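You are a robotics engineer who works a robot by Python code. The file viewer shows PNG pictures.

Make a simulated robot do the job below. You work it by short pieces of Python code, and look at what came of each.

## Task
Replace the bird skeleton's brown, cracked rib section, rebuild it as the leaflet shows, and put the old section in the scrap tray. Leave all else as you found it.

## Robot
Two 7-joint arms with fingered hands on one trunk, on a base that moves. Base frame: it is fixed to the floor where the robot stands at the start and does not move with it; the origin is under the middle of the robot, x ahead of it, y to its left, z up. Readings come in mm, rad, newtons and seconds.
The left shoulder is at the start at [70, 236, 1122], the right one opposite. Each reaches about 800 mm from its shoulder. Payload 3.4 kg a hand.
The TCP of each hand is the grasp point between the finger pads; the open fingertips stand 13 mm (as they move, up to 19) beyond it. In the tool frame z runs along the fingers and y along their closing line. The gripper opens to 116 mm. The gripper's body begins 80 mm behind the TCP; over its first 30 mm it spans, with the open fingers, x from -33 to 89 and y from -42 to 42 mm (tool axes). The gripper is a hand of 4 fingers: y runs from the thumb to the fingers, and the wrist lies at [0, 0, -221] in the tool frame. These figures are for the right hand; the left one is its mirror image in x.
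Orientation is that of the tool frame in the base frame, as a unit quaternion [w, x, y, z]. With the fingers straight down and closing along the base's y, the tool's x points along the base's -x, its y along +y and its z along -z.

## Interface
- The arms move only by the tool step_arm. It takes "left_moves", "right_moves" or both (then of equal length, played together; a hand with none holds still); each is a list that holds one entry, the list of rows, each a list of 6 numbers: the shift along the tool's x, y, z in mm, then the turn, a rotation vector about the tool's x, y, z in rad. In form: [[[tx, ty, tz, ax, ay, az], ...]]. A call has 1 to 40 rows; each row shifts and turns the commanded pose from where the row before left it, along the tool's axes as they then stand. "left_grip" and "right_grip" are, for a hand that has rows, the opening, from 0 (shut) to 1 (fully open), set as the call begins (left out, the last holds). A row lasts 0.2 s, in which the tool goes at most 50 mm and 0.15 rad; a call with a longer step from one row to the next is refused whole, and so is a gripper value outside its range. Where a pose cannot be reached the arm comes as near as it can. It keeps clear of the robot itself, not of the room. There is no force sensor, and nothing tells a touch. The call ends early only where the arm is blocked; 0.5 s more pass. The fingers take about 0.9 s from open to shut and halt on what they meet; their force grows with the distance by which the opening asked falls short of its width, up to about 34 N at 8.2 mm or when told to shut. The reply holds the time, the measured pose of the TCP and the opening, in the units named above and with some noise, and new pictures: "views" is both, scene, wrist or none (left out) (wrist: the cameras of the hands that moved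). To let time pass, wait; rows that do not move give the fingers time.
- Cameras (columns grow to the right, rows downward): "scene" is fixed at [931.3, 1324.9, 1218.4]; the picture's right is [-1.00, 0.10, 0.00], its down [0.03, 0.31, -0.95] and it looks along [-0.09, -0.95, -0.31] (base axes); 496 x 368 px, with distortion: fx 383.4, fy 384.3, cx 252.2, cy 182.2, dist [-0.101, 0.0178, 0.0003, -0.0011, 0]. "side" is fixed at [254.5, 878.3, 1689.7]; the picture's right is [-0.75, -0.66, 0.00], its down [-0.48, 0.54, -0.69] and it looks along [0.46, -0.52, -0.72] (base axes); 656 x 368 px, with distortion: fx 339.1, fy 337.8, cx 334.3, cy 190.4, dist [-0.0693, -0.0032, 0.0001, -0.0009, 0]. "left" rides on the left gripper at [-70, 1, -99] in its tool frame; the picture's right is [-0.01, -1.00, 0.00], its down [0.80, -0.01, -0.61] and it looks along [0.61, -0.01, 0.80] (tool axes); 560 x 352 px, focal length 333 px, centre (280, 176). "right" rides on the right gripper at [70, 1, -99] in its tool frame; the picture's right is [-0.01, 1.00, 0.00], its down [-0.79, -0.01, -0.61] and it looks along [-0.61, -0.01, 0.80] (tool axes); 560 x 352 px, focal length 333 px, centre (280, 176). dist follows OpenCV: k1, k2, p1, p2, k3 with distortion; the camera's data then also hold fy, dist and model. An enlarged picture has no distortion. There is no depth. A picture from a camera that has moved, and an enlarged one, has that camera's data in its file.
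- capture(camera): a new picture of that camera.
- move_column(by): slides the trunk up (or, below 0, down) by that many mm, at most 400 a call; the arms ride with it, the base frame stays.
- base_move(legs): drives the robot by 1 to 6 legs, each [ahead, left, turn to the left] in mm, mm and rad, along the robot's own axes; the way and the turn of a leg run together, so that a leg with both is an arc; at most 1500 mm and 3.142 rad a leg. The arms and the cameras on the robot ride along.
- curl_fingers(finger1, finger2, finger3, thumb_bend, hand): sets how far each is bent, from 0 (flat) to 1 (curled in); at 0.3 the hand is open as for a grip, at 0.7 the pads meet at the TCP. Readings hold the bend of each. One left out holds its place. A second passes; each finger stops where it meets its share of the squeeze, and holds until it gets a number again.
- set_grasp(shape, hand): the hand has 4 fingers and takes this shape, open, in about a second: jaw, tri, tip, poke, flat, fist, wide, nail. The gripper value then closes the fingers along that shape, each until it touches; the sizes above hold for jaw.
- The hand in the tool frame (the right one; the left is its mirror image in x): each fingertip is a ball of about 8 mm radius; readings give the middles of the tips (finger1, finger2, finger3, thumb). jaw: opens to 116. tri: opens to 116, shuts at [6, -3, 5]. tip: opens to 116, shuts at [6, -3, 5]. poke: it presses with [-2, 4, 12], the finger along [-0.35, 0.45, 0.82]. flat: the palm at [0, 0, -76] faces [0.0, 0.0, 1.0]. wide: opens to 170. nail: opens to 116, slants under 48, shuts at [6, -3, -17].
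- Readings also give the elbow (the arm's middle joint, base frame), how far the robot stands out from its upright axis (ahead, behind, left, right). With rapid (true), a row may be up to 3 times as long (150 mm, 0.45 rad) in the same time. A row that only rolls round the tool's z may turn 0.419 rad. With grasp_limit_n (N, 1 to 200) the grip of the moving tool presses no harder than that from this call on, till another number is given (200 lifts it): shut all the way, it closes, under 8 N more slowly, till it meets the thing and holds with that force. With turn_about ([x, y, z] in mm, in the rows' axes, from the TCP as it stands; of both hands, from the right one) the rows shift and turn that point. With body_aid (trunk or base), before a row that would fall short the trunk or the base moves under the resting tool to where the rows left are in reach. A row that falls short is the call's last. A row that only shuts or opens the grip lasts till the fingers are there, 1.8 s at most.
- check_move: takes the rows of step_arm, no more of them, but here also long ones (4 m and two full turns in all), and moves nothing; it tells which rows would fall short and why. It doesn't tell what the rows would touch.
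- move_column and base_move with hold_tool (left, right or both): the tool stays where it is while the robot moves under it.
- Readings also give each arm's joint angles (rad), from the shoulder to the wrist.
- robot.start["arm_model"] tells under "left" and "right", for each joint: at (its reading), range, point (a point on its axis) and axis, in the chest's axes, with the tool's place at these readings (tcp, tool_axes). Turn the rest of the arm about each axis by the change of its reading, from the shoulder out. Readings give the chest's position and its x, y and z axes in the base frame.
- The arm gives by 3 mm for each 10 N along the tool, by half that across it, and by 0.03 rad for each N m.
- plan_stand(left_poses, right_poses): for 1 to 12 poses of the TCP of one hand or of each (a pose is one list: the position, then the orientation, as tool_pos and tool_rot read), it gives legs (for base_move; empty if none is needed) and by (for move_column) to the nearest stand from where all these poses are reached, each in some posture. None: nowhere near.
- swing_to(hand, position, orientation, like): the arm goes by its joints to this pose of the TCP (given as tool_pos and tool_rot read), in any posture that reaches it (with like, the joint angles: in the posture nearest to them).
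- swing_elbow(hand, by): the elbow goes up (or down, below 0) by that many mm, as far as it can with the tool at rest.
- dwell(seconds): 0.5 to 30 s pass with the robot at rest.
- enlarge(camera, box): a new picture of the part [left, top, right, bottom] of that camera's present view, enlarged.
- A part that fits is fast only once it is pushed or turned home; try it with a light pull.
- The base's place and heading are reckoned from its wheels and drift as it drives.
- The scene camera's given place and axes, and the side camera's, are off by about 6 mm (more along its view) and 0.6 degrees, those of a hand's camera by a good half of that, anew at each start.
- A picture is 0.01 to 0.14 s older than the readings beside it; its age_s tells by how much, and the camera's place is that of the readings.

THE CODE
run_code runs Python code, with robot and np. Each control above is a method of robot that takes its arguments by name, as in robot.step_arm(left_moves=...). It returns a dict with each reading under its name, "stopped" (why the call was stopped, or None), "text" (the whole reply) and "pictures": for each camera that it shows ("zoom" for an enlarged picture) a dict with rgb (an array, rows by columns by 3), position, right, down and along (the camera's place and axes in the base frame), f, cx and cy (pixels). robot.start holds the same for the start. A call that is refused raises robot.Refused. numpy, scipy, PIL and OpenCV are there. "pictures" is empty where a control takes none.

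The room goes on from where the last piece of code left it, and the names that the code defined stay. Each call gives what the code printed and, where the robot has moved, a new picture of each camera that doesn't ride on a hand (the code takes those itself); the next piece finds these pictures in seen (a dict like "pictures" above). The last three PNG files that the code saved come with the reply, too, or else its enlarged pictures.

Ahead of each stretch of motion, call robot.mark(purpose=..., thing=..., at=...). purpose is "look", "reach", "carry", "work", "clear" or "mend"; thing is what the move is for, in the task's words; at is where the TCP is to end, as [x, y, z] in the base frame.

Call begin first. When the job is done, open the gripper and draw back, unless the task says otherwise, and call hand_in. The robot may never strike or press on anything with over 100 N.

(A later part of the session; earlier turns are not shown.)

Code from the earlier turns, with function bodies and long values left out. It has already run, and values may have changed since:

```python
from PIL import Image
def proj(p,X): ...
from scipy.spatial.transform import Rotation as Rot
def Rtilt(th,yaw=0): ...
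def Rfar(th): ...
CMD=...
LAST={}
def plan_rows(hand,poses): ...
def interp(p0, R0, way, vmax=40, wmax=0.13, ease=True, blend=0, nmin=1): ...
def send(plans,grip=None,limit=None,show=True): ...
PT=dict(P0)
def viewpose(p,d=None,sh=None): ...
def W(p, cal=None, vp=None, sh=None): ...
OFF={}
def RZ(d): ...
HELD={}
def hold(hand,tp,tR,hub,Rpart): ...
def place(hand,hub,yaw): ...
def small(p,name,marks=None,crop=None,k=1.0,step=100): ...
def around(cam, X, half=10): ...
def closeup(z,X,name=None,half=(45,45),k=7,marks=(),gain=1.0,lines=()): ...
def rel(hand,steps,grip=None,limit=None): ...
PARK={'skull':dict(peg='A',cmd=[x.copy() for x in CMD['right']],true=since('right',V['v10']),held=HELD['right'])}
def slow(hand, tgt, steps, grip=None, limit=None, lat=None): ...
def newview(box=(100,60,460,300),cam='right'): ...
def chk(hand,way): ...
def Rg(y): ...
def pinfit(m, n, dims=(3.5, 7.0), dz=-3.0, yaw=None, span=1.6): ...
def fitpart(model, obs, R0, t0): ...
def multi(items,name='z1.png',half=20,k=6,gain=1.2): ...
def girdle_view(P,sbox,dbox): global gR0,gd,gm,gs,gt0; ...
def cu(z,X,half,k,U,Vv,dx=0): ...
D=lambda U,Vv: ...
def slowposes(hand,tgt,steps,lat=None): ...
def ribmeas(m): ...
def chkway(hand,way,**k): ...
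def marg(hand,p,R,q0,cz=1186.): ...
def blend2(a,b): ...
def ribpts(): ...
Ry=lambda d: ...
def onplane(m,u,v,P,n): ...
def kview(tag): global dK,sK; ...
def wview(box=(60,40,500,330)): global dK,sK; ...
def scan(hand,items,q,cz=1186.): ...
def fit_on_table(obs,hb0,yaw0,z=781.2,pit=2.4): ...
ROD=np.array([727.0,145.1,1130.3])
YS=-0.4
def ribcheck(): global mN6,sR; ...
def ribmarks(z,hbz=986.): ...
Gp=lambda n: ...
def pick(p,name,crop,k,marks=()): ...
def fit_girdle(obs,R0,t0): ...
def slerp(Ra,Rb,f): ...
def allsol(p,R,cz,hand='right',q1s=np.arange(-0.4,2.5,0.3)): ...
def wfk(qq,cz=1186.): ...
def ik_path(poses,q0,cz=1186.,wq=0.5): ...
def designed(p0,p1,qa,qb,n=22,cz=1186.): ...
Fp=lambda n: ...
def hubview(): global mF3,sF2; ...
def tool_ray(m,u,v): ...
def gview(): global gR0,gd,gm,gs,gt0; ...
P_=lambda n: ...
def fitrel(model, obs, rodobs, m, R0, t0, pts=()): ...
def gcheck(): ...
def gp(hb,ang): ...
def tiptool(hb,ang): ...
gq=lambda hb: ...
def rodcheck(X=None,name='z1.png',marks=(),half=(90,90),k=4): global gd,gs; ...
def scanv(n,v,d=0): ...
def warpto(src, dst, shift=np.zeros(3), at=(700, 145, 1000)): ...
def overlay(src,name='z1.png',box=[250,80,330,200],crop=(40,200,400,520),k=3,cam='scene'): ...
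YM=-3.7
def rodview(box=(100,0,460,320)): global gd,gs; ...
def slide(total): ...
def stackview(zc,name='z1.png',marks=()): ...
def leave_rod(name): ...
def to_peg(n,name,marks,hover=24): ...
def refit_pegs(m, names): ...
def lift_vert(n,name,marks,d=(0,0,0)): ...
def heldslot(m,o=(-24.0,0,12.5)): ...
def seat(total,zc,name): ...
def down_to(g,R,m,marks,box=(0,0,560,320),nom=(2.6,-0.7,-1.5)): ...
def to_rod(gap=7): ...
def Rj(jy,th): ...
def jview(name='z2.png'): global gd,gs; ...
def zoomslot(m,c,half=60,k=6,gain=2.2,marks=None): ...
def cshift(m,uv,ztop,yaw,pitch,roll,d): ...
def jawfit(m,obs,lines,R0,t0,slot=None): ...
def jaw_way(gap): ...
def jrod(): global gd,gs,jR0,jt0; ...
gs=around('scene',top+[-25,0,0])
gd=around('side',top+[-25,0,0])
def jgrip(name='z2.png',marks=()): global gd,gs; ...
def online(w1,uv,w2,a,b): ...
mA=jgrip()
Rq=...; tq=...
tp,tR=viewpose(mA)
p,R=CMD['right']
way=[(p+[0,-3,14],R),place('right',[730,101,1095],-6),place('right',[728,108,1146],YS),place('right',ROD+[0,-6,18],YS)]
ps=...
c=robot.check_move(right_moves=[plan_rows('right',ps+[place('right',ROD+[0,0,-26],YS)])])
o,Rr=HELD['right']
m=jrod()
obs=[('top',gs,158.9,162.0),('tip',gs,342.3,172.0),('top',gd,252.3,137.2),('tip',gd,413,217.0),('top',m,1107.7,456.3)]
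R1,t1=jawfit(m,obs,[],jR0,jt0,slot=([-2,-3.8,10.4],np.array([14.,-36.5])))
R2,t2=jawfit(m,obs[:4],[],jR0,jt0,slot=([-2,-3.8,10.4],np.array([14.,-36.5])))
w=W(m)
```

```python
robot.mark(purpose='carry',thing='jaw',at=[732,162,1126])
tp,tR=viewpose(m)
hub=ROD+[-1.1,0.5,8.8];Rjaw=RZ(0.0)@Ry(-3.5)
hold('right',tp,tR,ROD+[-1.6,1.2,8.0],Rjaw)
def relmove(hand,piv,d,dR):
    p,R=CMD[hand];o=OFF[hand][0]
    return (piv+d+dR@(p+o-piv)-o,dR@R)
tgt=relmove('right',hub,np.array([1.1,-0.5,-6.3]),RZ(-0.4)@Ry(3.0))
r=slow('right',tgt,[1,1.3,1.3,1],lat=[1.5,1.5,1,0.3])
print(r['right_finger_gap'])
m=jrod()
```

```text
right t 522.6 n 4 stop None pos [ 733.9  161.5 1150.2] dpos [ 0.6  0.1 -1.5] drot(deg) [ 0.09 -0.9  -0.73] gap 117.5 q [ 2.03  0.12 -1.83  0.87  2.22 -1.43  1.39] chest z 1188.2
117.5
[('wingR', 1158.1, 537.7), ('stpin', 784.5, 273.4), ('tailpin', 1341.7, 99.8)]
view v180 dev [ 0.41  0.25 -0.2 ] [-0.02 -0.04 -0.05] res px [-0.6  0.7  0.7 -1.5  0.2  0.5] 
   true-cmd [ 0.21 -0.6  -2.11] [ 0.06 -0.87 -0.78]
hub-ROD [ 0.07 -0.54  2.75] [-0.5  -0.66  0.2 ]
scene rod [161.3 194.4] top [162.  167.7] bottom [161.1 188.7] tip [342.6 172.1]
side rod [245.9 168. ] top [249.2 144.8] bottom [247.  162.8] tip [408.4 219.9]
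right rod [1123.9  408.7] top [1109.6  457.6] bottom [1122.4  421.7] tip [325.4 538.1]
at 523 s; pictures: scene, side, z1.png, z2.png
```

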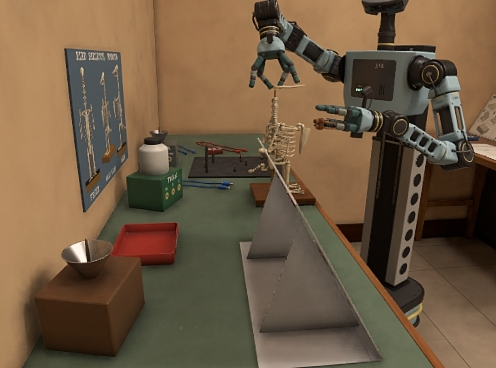

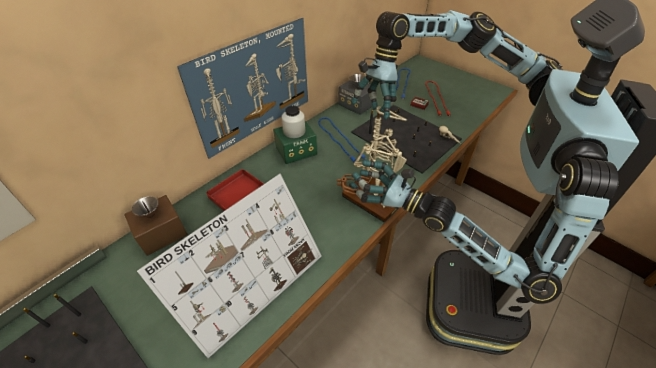

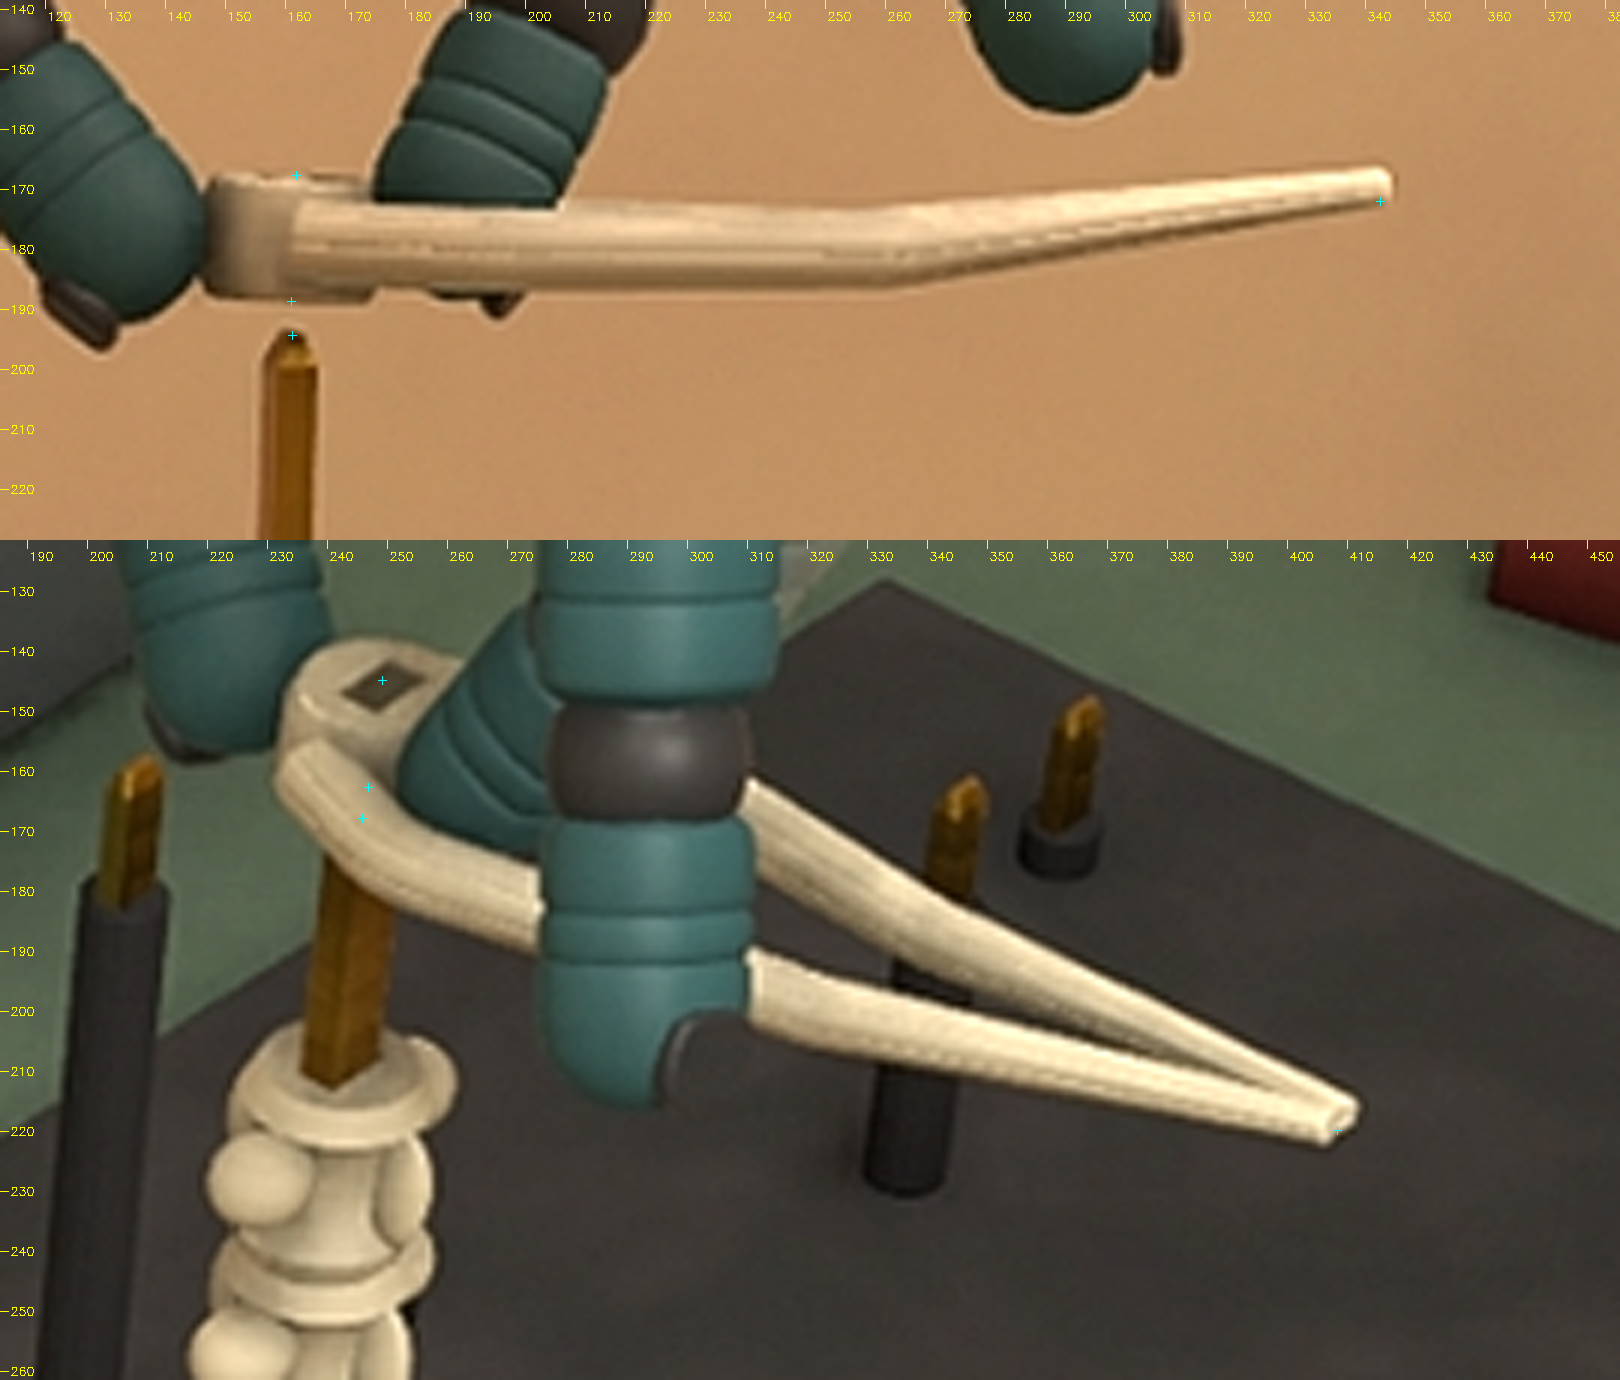

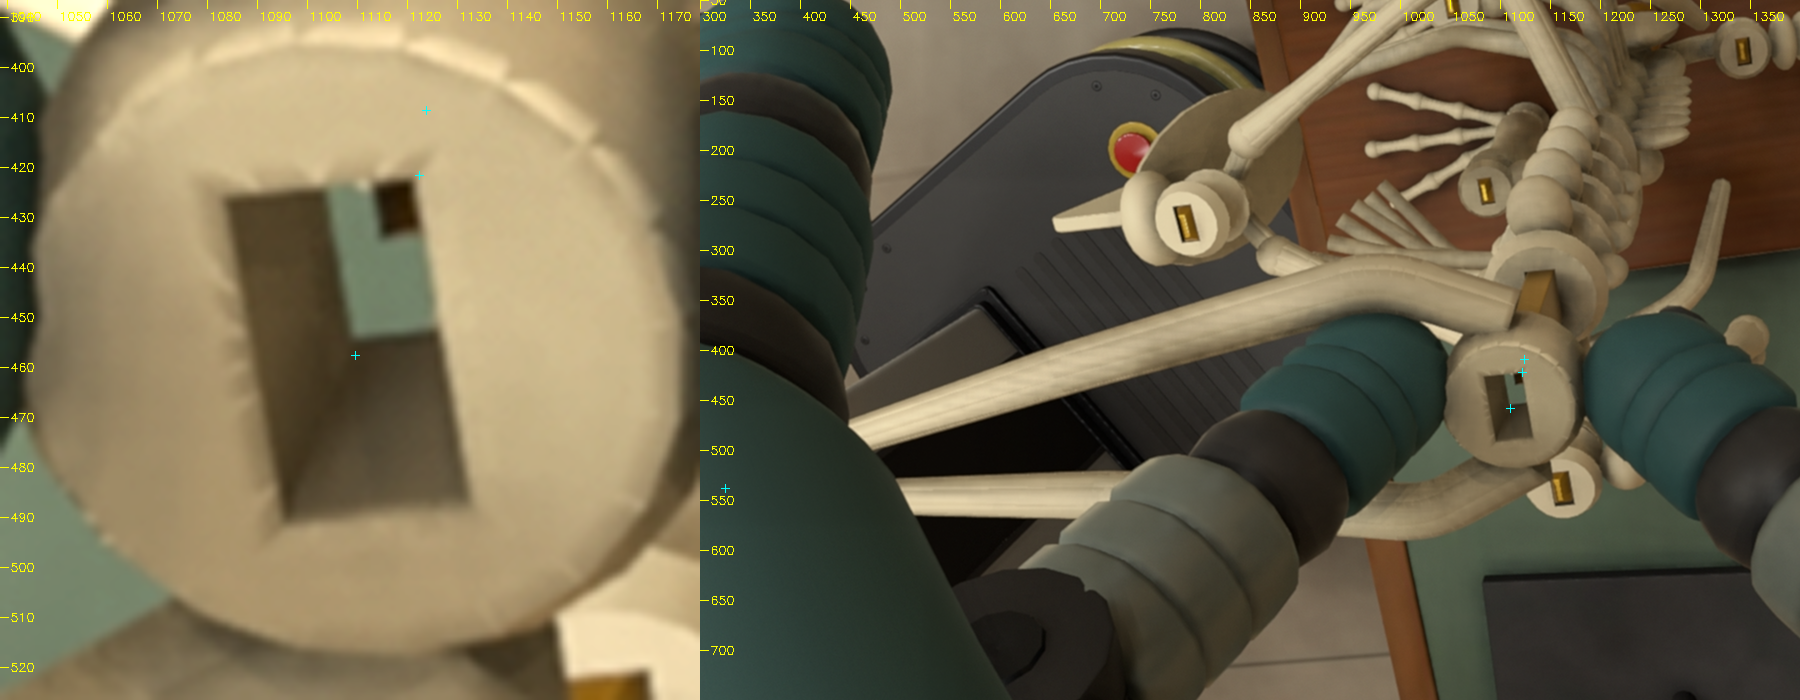

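```python
r=rel('right',[[-0.2,0.2,-1.5],[0,0,-1.5],[0,0,-2],[0,0,-2],[0,0,-1.5]])
m=jrod()
```

```text
right t 524.0 n 5 stop None pos [ 733.6  162.3 1140.8] dpos [ 0.5  0.7 -2.4] drot(deg) [ 0.09 -0.9  -0.73] gap 117.5 q [ 2.02  0.13 -1.84  0.89  2.21 -1.41  1.39] chest z 1188.2
[('wingR', 1153.2, 560.2), ('stpin', 767.9, 286.9), ('tailpin', 1341.8, 104.7)]
view v181 dev [-0.29 -0.24 -0.04] [-0.06 -0.   -0.06] res px [-0.5  0.5  0.3 -1.2  0.1  1.2] 
   true-cmd [ 0.45 -0.3  -2.34] [ 0.02 -0.95 -0.77]
hub-ROD [ 0.13 -0.06 -5.97] [-0.49 -0.74  0.16]
scene rod [161.3 188.1] top [161.5 179.1] bottom [160.6 200.1] tip [341.8 183.6]
side rod [251.8 155.5] top [252.8 147.8] bottom [250.5 165.5] tip [411.  223.4]
right rod [1114.7  441.2] top [1109.6  457.6] bottom [1122.4  421.7] tip [325.4 538.1]
at 524 s; pictures: scene, side, z1.png, z2.png
```

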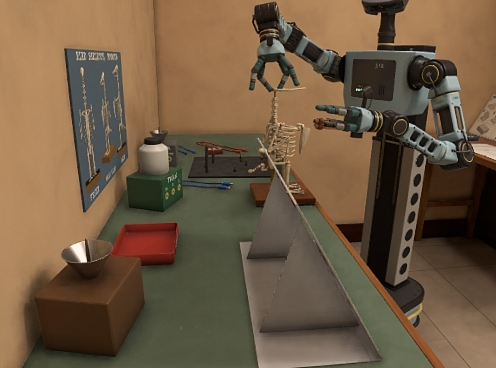

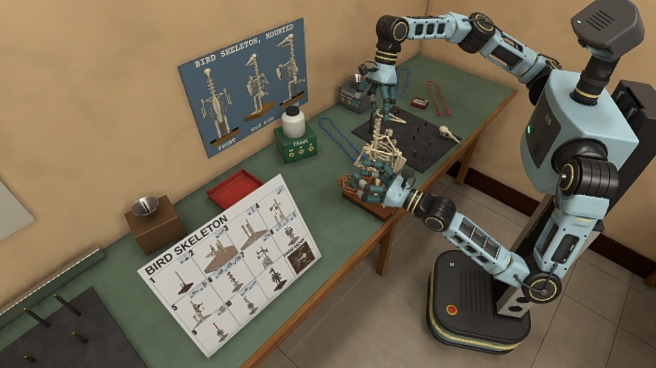

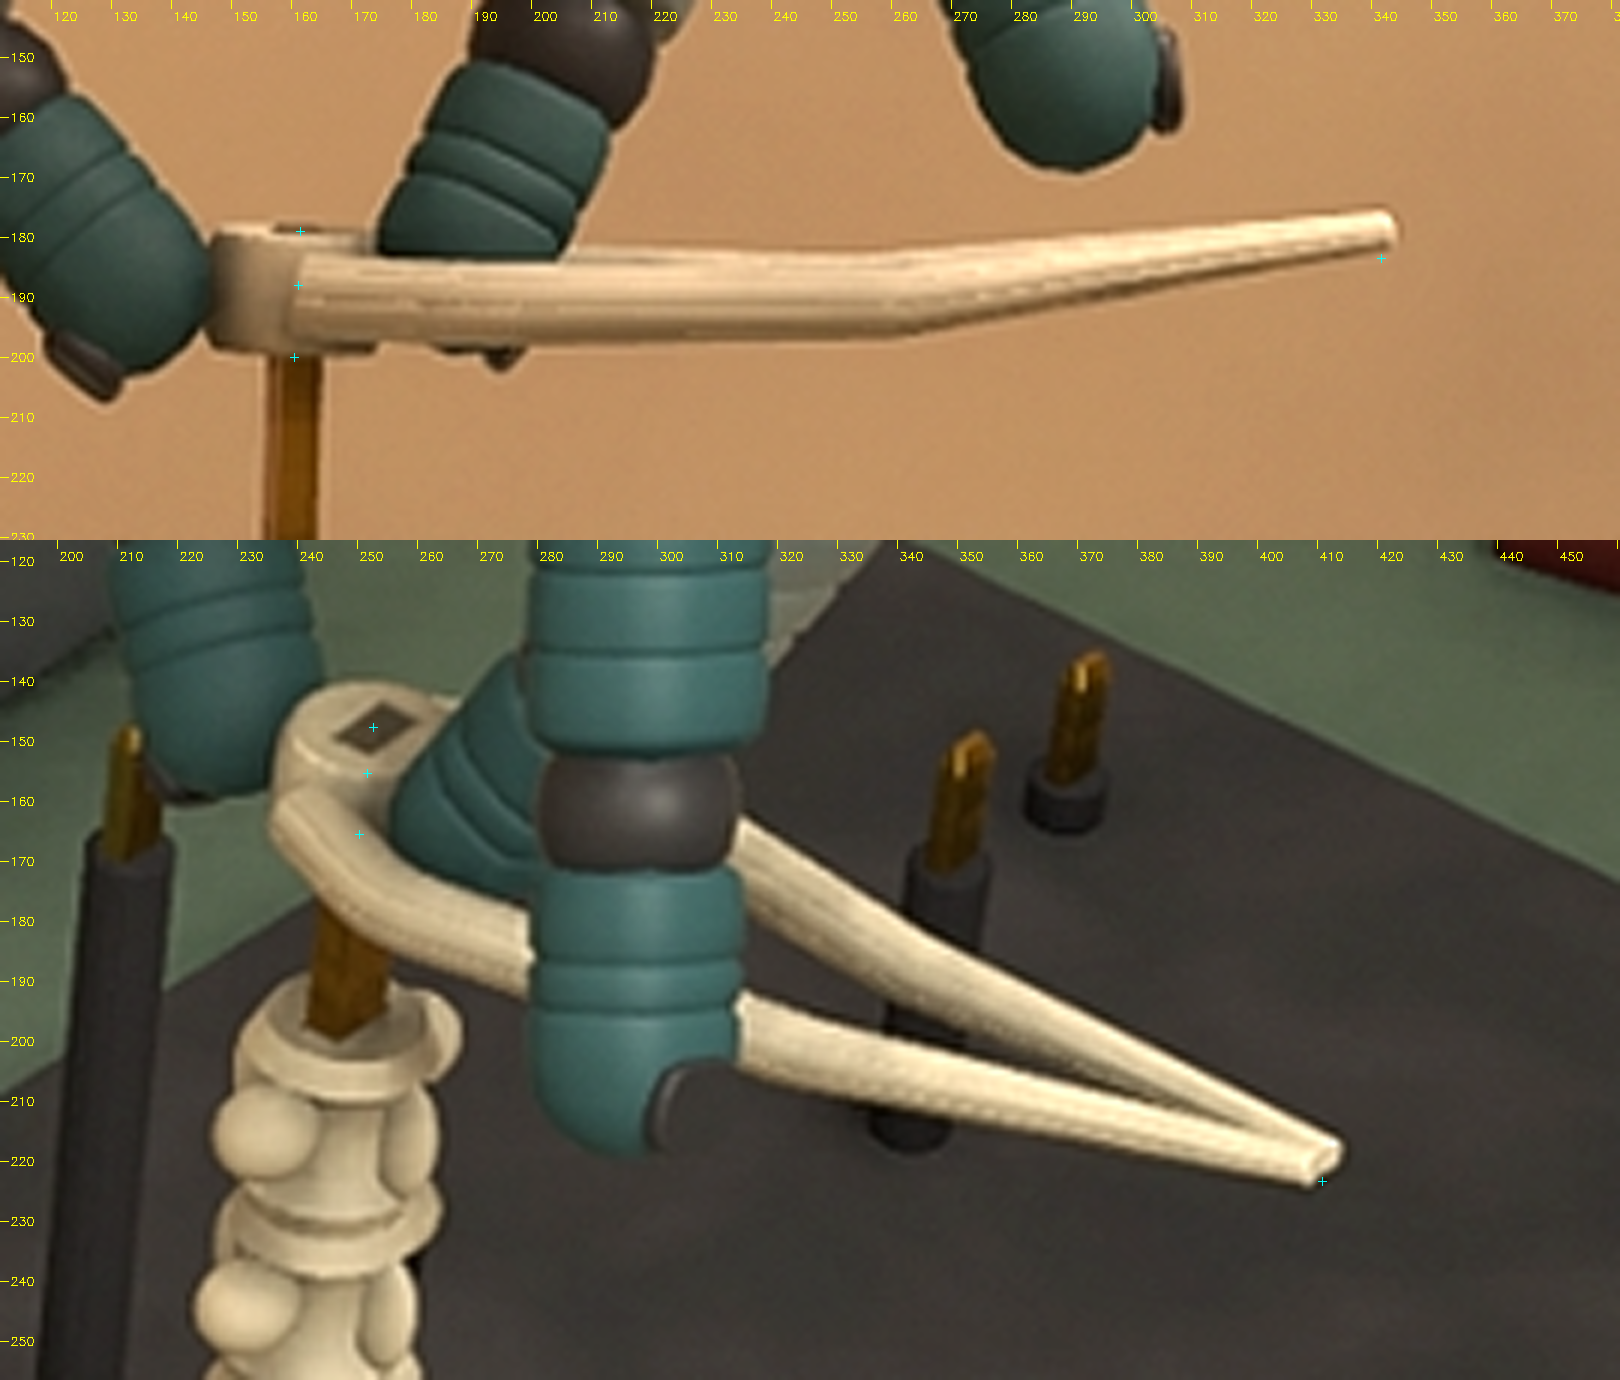

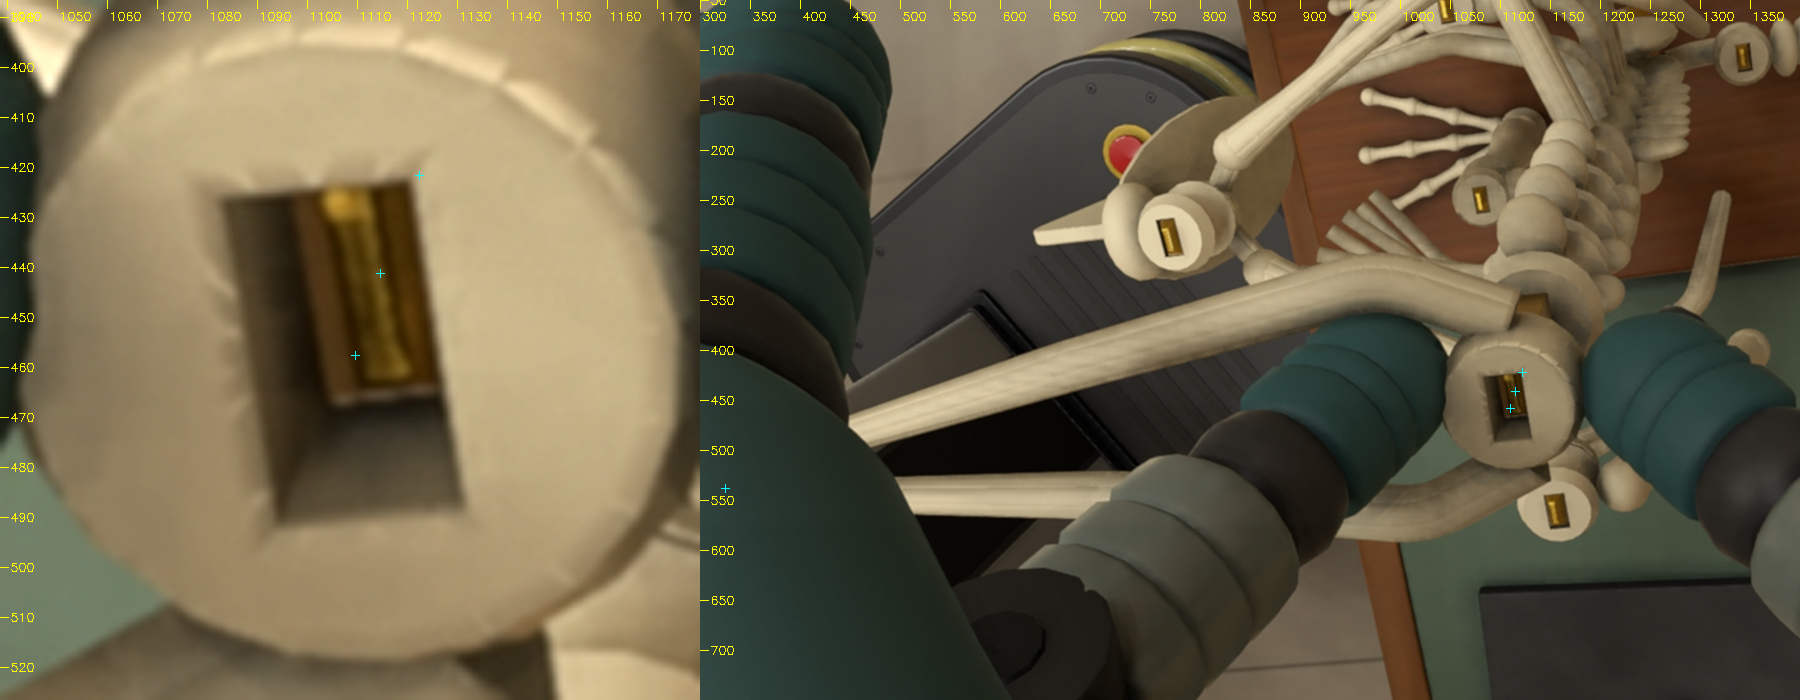

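```python
r=rel('right',[[0,0,-3],[0,0,-5],[0,0,-5],[0,0,-4],[0,0,-2.5],[0,0,-1.5]])
m=jrod()
```

```text
right t 525.7 n 6 stop None pos [ 734.4  162.2 1122.5] dpos [1.3 0.6 0.3] drot(deg) [ 0.09 -0.9  -0.73] gap 117.5 q [ 2.01  0.14 -1.88  0.94  2.23 -1.35  1.39] chest z 1187.3
[('wingR', 1139.7, 615.9), ('stpin', 722.3, 318.4), ('tailpin', 1343.8, 116.9)]
view v182 dev [ 0.15 -0.21 -1.68] [-0.04 -0.01 -0.04] res px [-0.9 -0.5  1.4 -0.4 -0.3  1.2] 
   true-cmd [ 1.08  0.07 -1.73] [ 0.   -0.89 -0.77]
hub-ROD [  0.75   0.31 -26.35] [-0.49 -0.68  0.13]
scene rod [161.3 170. ] top [159.2 202. ] bottom [158.3 222.7] tip [338.6 205.9]
side rod [251.8 137.8] top [247.4 164.6] bottom [245.2 181.7] tip [403.  240.3]
right rod [1082.   526.6] top [1109.6  457.6] bottom [1122.4  421.7] tip [325.4 538.1]
at 526 s; pictures: scene, side, z1.png, z2.png
```

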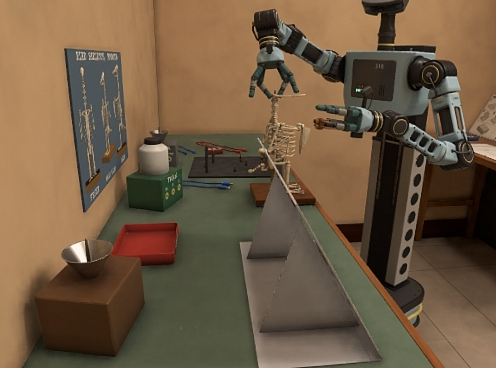

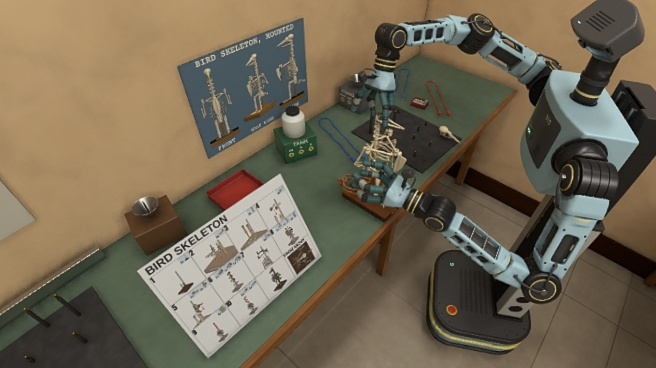

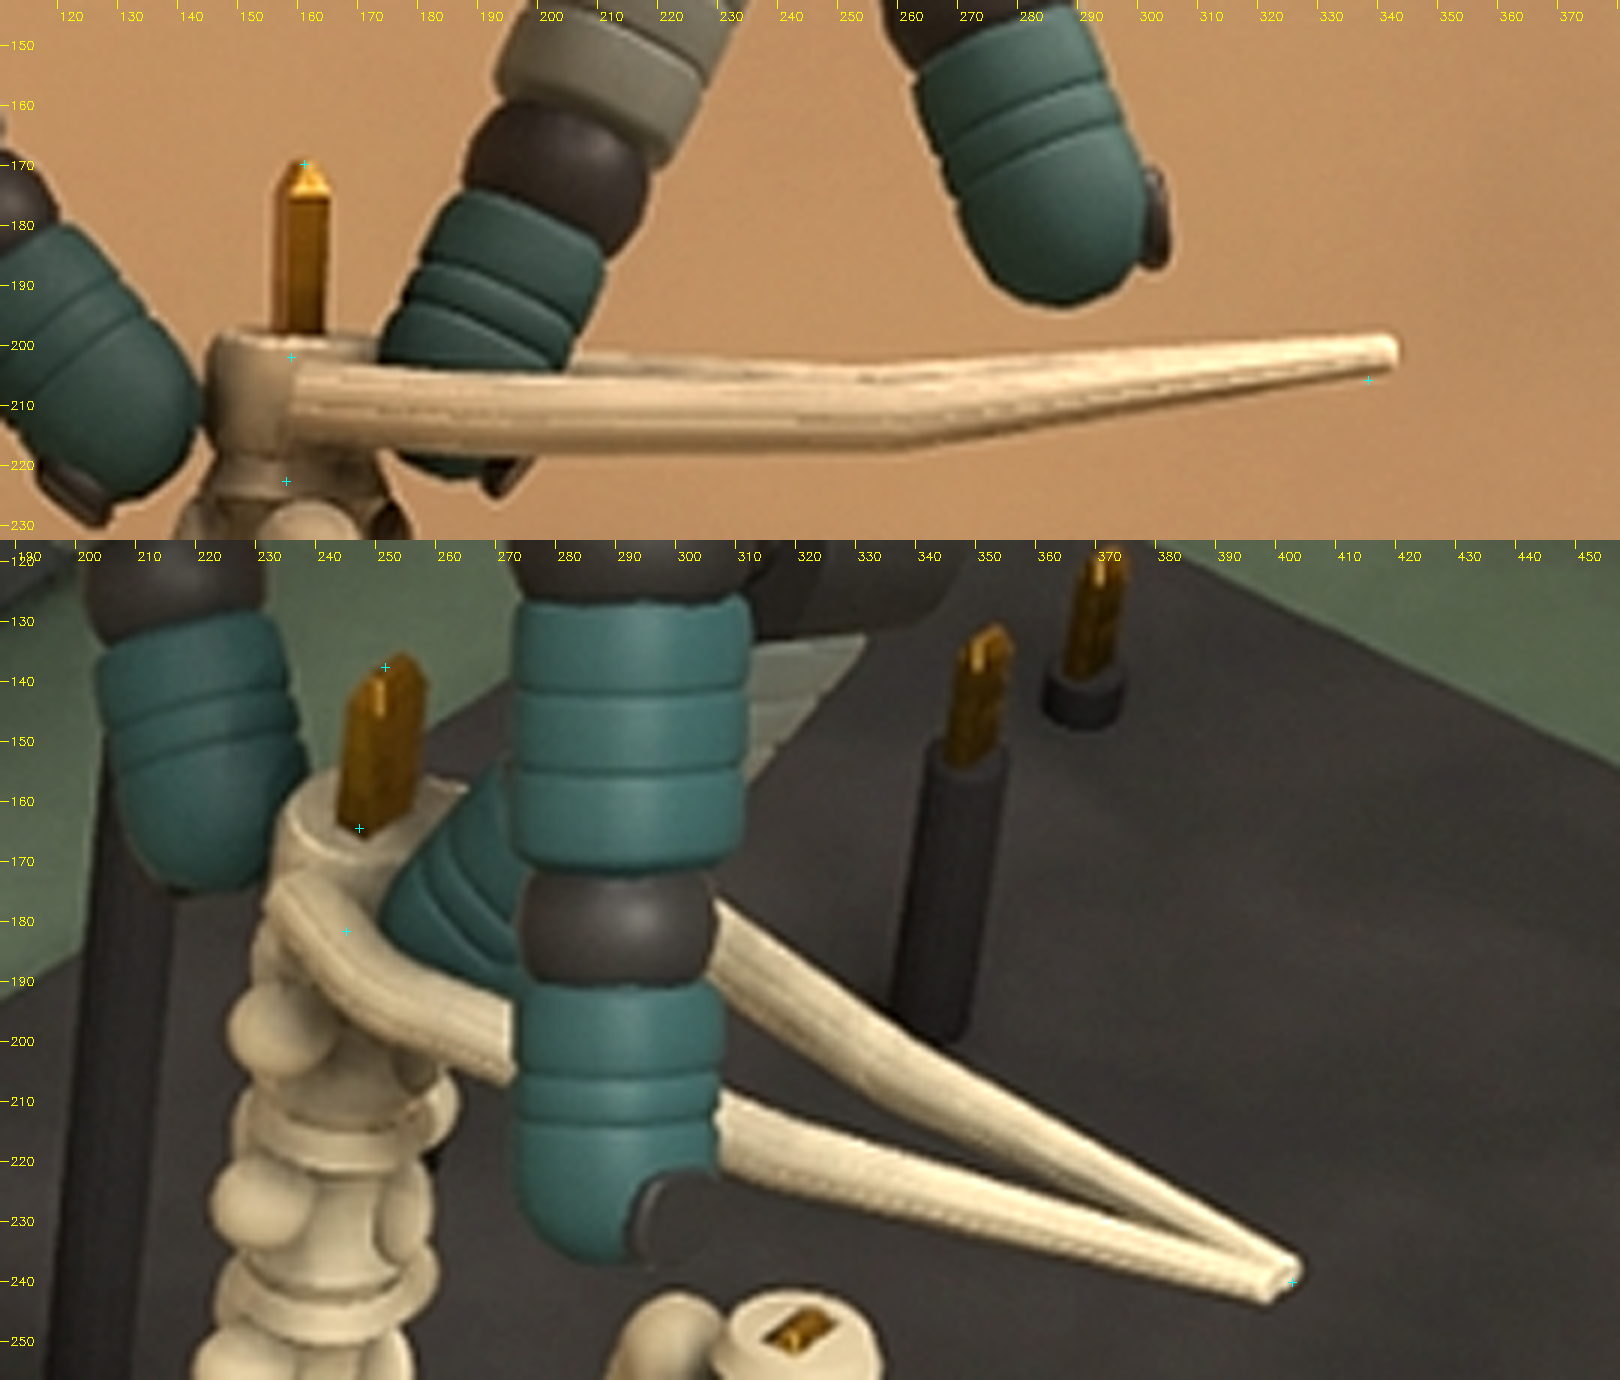

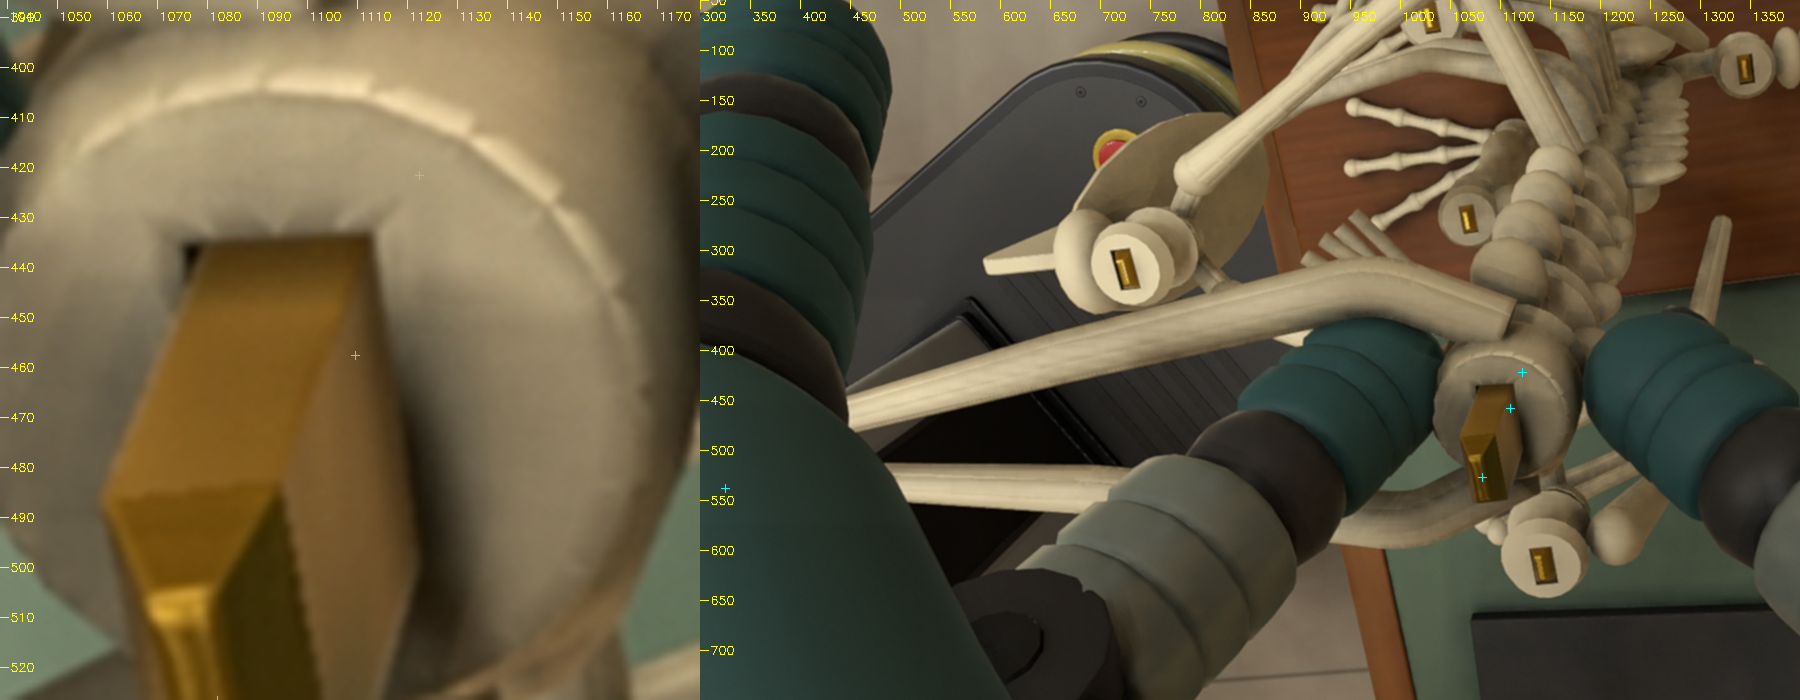

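```python
r=LAST['right']
XA=PT['A']+[-35,0,0]
zs=around('scene',XA);zd=around('side',XA)
Image.fromarray(np.vstack([closeup(z,XA,None,half=(110,55),k=6,gain=1.3,marks=[PT['A'],PT['A']+[0,0,-15.4],PT['A']+RZ(YM)@[-98.3,0,-7.4]]) for z in(zs,zd)])).save('z1.png')
pk=PARK['skull']['true']
for yaw in (0,):
  for nm,R in (('far10',RZ(-3.7)@Rfar(10)),):
    for lab,p in (('peg',np.array([669,-325,828.])),('rod',np.array([711,145,1165.])),('seat',np.array([711,145,1148.]))):
        print(lab)
        for q,mg,el in allsol(p,R,1187,q1s=np.arange(0.2,2.5,0.4)): print('  ',q.round(2),round(mg,2),el.round())
```

```text
peg
   [ 0.2   1.85 -0.9   2.33 -2.09  0.86 -0.16] 0.18 [ 521. -529. 1242.]
   [ 0.2   1.85 -0.9   2.33  1.05 -0.86  2.98] 0.02 [ 521. -529. 1242.]
   [ 0.6   1.79 -1.25  2.33 -2.11  0.94 -0.23] 0.18 [ 507. -541. 1219.]
   [ 0.6   1.79 -1.25  2.33  1.03 -0.94  2.91] 0.09 [ 507. -541. 1219.]
   [ 1.    1.78 -1.61  2.33 -2.12  1.01 -0.28] 0.18 [ 495. -547. 1201.]
   [ 1.    1.78 -1.61  2.33  1.02 -1.01  2.86] 0.14 [ 495. -547. 1201.]
   [ 1.4   1.8  -1.98  2.33 -2.14  1.08 -0.33] 0.18 [ 483. -552. 1182.]
   [ 1.4   1.8  -1.98  2.33  1.   -1.08  2.81] 0.18 [ 483. -552. 1182.]
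   [ 1.8   1.87 -2.32  2.33 -2.17  1.18 -0.4 ] 0.18 [ 466. -556. 1154.]
rod
   [ 1.8  -0.13 -1.15  0.73 -1.9   1.97 -0.22] 0.04 [ 589. -119. 1260.]
   [ 1.8  -0.13 -1.15  0.73  1.24 -1.97  2.93] 0.04 [ 589. -118. 1260.]
   [ 2.2  -0.16 -2.13  0.73 -0.86  1.62 -0.29] 0.24 [ 556. -130. 1332.]
   [ 2.2  -0.16 -2.13  0.73  2.28 -1.62  2.86] 0.15 [ 556. -129. 1332.]
seat
   [ 1.8  -0.09 -1.26  0.8  -1.79  1.92 -0.17] 0.09 [ 597. -127. 1258.]
   [ 1.8  -0.09 -1.26  0.8   1.35 -1.92  2.97] 0.03 [ 597. -127. 1258.]
   [ 2.2  -0.14 -2.16  0.8  -0.85  1.56 -0.26] 0.26 [ 560. -134. 1332.]
   [ 2.2  -0.14 -2.16  0.8   2.29 -1.56  2.88] 0.12 [ 560. -134. 1332.]
at 526 s; pictures: z1.png
```

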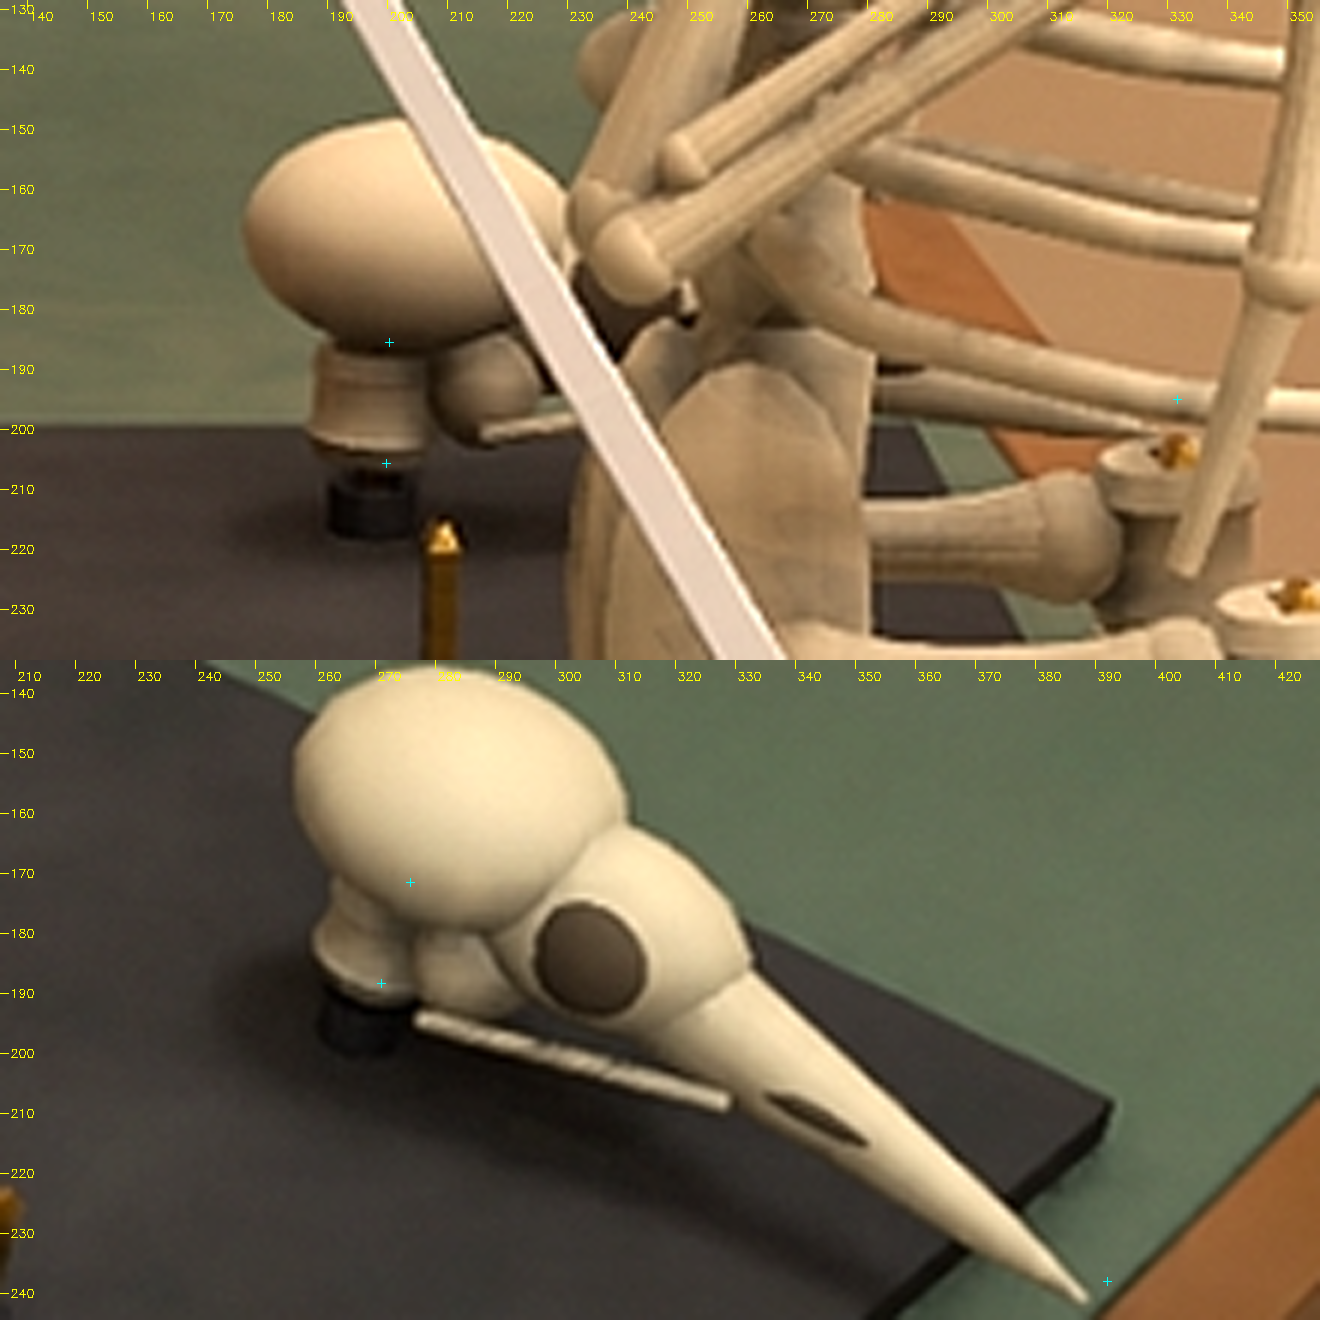

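```python
RS=RZ(YM)@Rtilt(10)
p,R=CMD['right']
Rmid=R@Rot.from_rotvec(0.45*Rot.from_matrix(R.T@RS).as_rotvec()).as_matrix()
hov=np.array([664,-324,885.])
wayS=[(p+[0,0,45],R),(np.array([700,10,1180.]),Rmid),(np.array([662,-260,1040.]),RS),(hov,RS)]
ps=interp(p,R,wayS,blend=40)
o=ik_path(ps+[(np.array([670,-325,828.]),RS)],np.array(LAST['right']['right_joint angles']))
for q,e in o[::2]+[o[-1]]: print(q.round(2),round(e,2))
chk('right',ps)
robot.mark(purpose='clear',thing='jaw',at=(p+[0,0,45]).round().tolist())
r=robot.curl_fingers(finger2=0.64,finger3=0.60,hand='right');print(r['right_bend'],r['right_fingertips'])
z=around('scene',ROD+[-45,0,-15]);closeup(z,ROD+[-45,0,-15],'z1.png',half=(135,55),k=6,gain=1.2,marks=[ROD,ROD+[0,0,-14.1],PT['jawtip']]);
```

```text
[ 2.01  0.1  -1.86  0.83  2.26 -1.43  1.35] 0.0
[ 2.08  0.16 -1.84  0.89  2.26 -1.51  1.23] 0.0
[ 2.13  0.32 -1.83  1.13  2.22 -1.56  1.06] 0.0
[ 2.19  0.46 -1.82  1.33  2.19 -1.61  0.88] 0.0
[ 2.23  0.65 -1.82  1.59  2.13 -1.63  0.7 ] 0.0
[ 2.25  0.89 -1.86  1.89  2.03 -1.64  0.52] 0.0
[ 2.27  1.16 -1.9   2.15  1.89 -1.67  0.28] 0.0
[ 2.28  1.48 -1.94  2.37  1.71 -1.74 -0.03] 0.0
[ 2.18  1.78 -1.99  2.5   1.47 -1.73 -0.3 ] 0.0
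[ 2.02  1.95 -2.12  2.5   1.22 -1.55 -0.43] 0.0
[ 1.93  2.   -2.21  2.45  1.08 -1.41 -0.49] 0.0
[ 1.83  1.88 -2.34  2.33  0.97 -1.19 -0.41] 0.0
right hand would fall short: row 17 (row 17: joint 4 at its end (1 is at the shoulder); short by 13.0 mm and 0.0 rad; another posture of the arm reaches the last pose; with body_aid the robot looks for a place from which the rows are in reach)
[0.3, 0.64, 0.61, 0.27] [[19.1, 66.5, 3.4], [-18.5, 16.9, 5.2], [-18.9, -22.6, 6.2], [18.4, -65.7, 5.2]]
at 527 s; pictures: scene, side, z1.png
```

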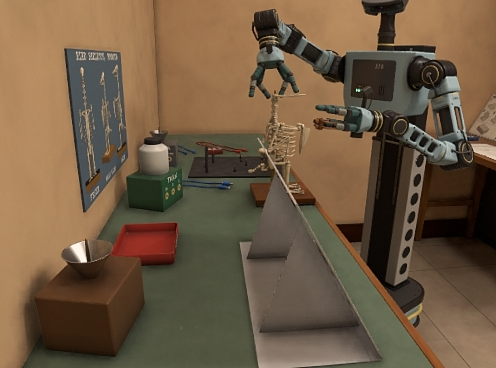

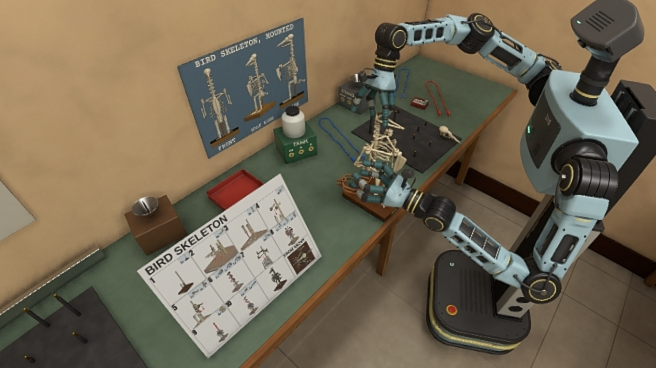

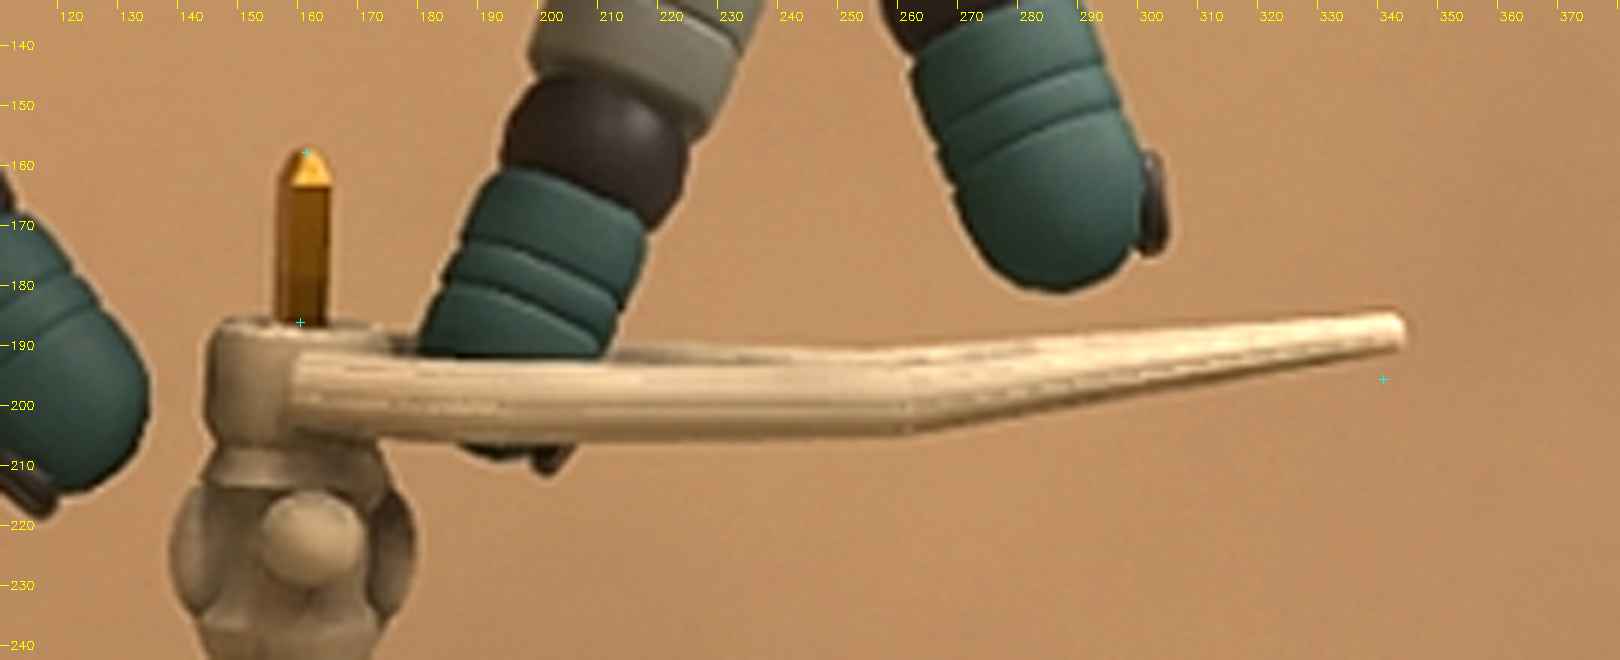

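```python
m=newview((0,80,400,280));small(m,'z1.png',crop=(400,200,1400,750),k=1.4,step=50)
wayS=[(p+[0,0,45],R),(np.array([725,10,1175.]),Rmid),(np.array([725,-240,1020.]),RS),(np.array([668,-324,885.]),RS)]
ps=interp(p,R,wayS,blend=40);chk('right',ps)
o=ik_path(ps,np.array(LAST['right']['right_joint angles']))
for q,e in o[::2]+[o[-1]]: print(q.round(2),round(e,2))
```

```text
every row is in reach
[ 2.01  0.1  -1.87  0.83  2.26 -1.42  1.35] 0.0
[ 2.07  0.15 -1.84  0.86  2.26 -1.52  1.22] 0.0
[ 2.11  0.3  -1.84  1.06  2.22 -1.57  1.03] 0.0
[ 2.16  0.43 -1.83  1.24  2.18 -1.62  0.83] 0.0
[ 2.19  0.61 -1.85  1.47  2.11 -1.63  0.63] 0.0
[ 2.2   0.84 -1.89  1.74  1.99 -1.61  0.41] 0.0
[ 2.21  1.08 -1.95  1.97  1.84 -1.61  0.17] 0.0
[ 2.21  1.35 -2.01  2.16  1.64 -1.62 -0.13] 0.0
[ 2.15  1.62 -2.07  2.32  1.44 -1.59 -0.33] 0.0
[ 2.02  1.85 -2.15  2.41  1.22 -1.5  -0.42] 0.0
[ 1.92  1.98 -2.2   2.43  1.09 -1.4  -0.49] 0.0
[ 1.92  1.98 -2.2   2.43  1.09 -1.4  -0.49] 0.0
at 527 s; pictures: scene, side, z1.png
```

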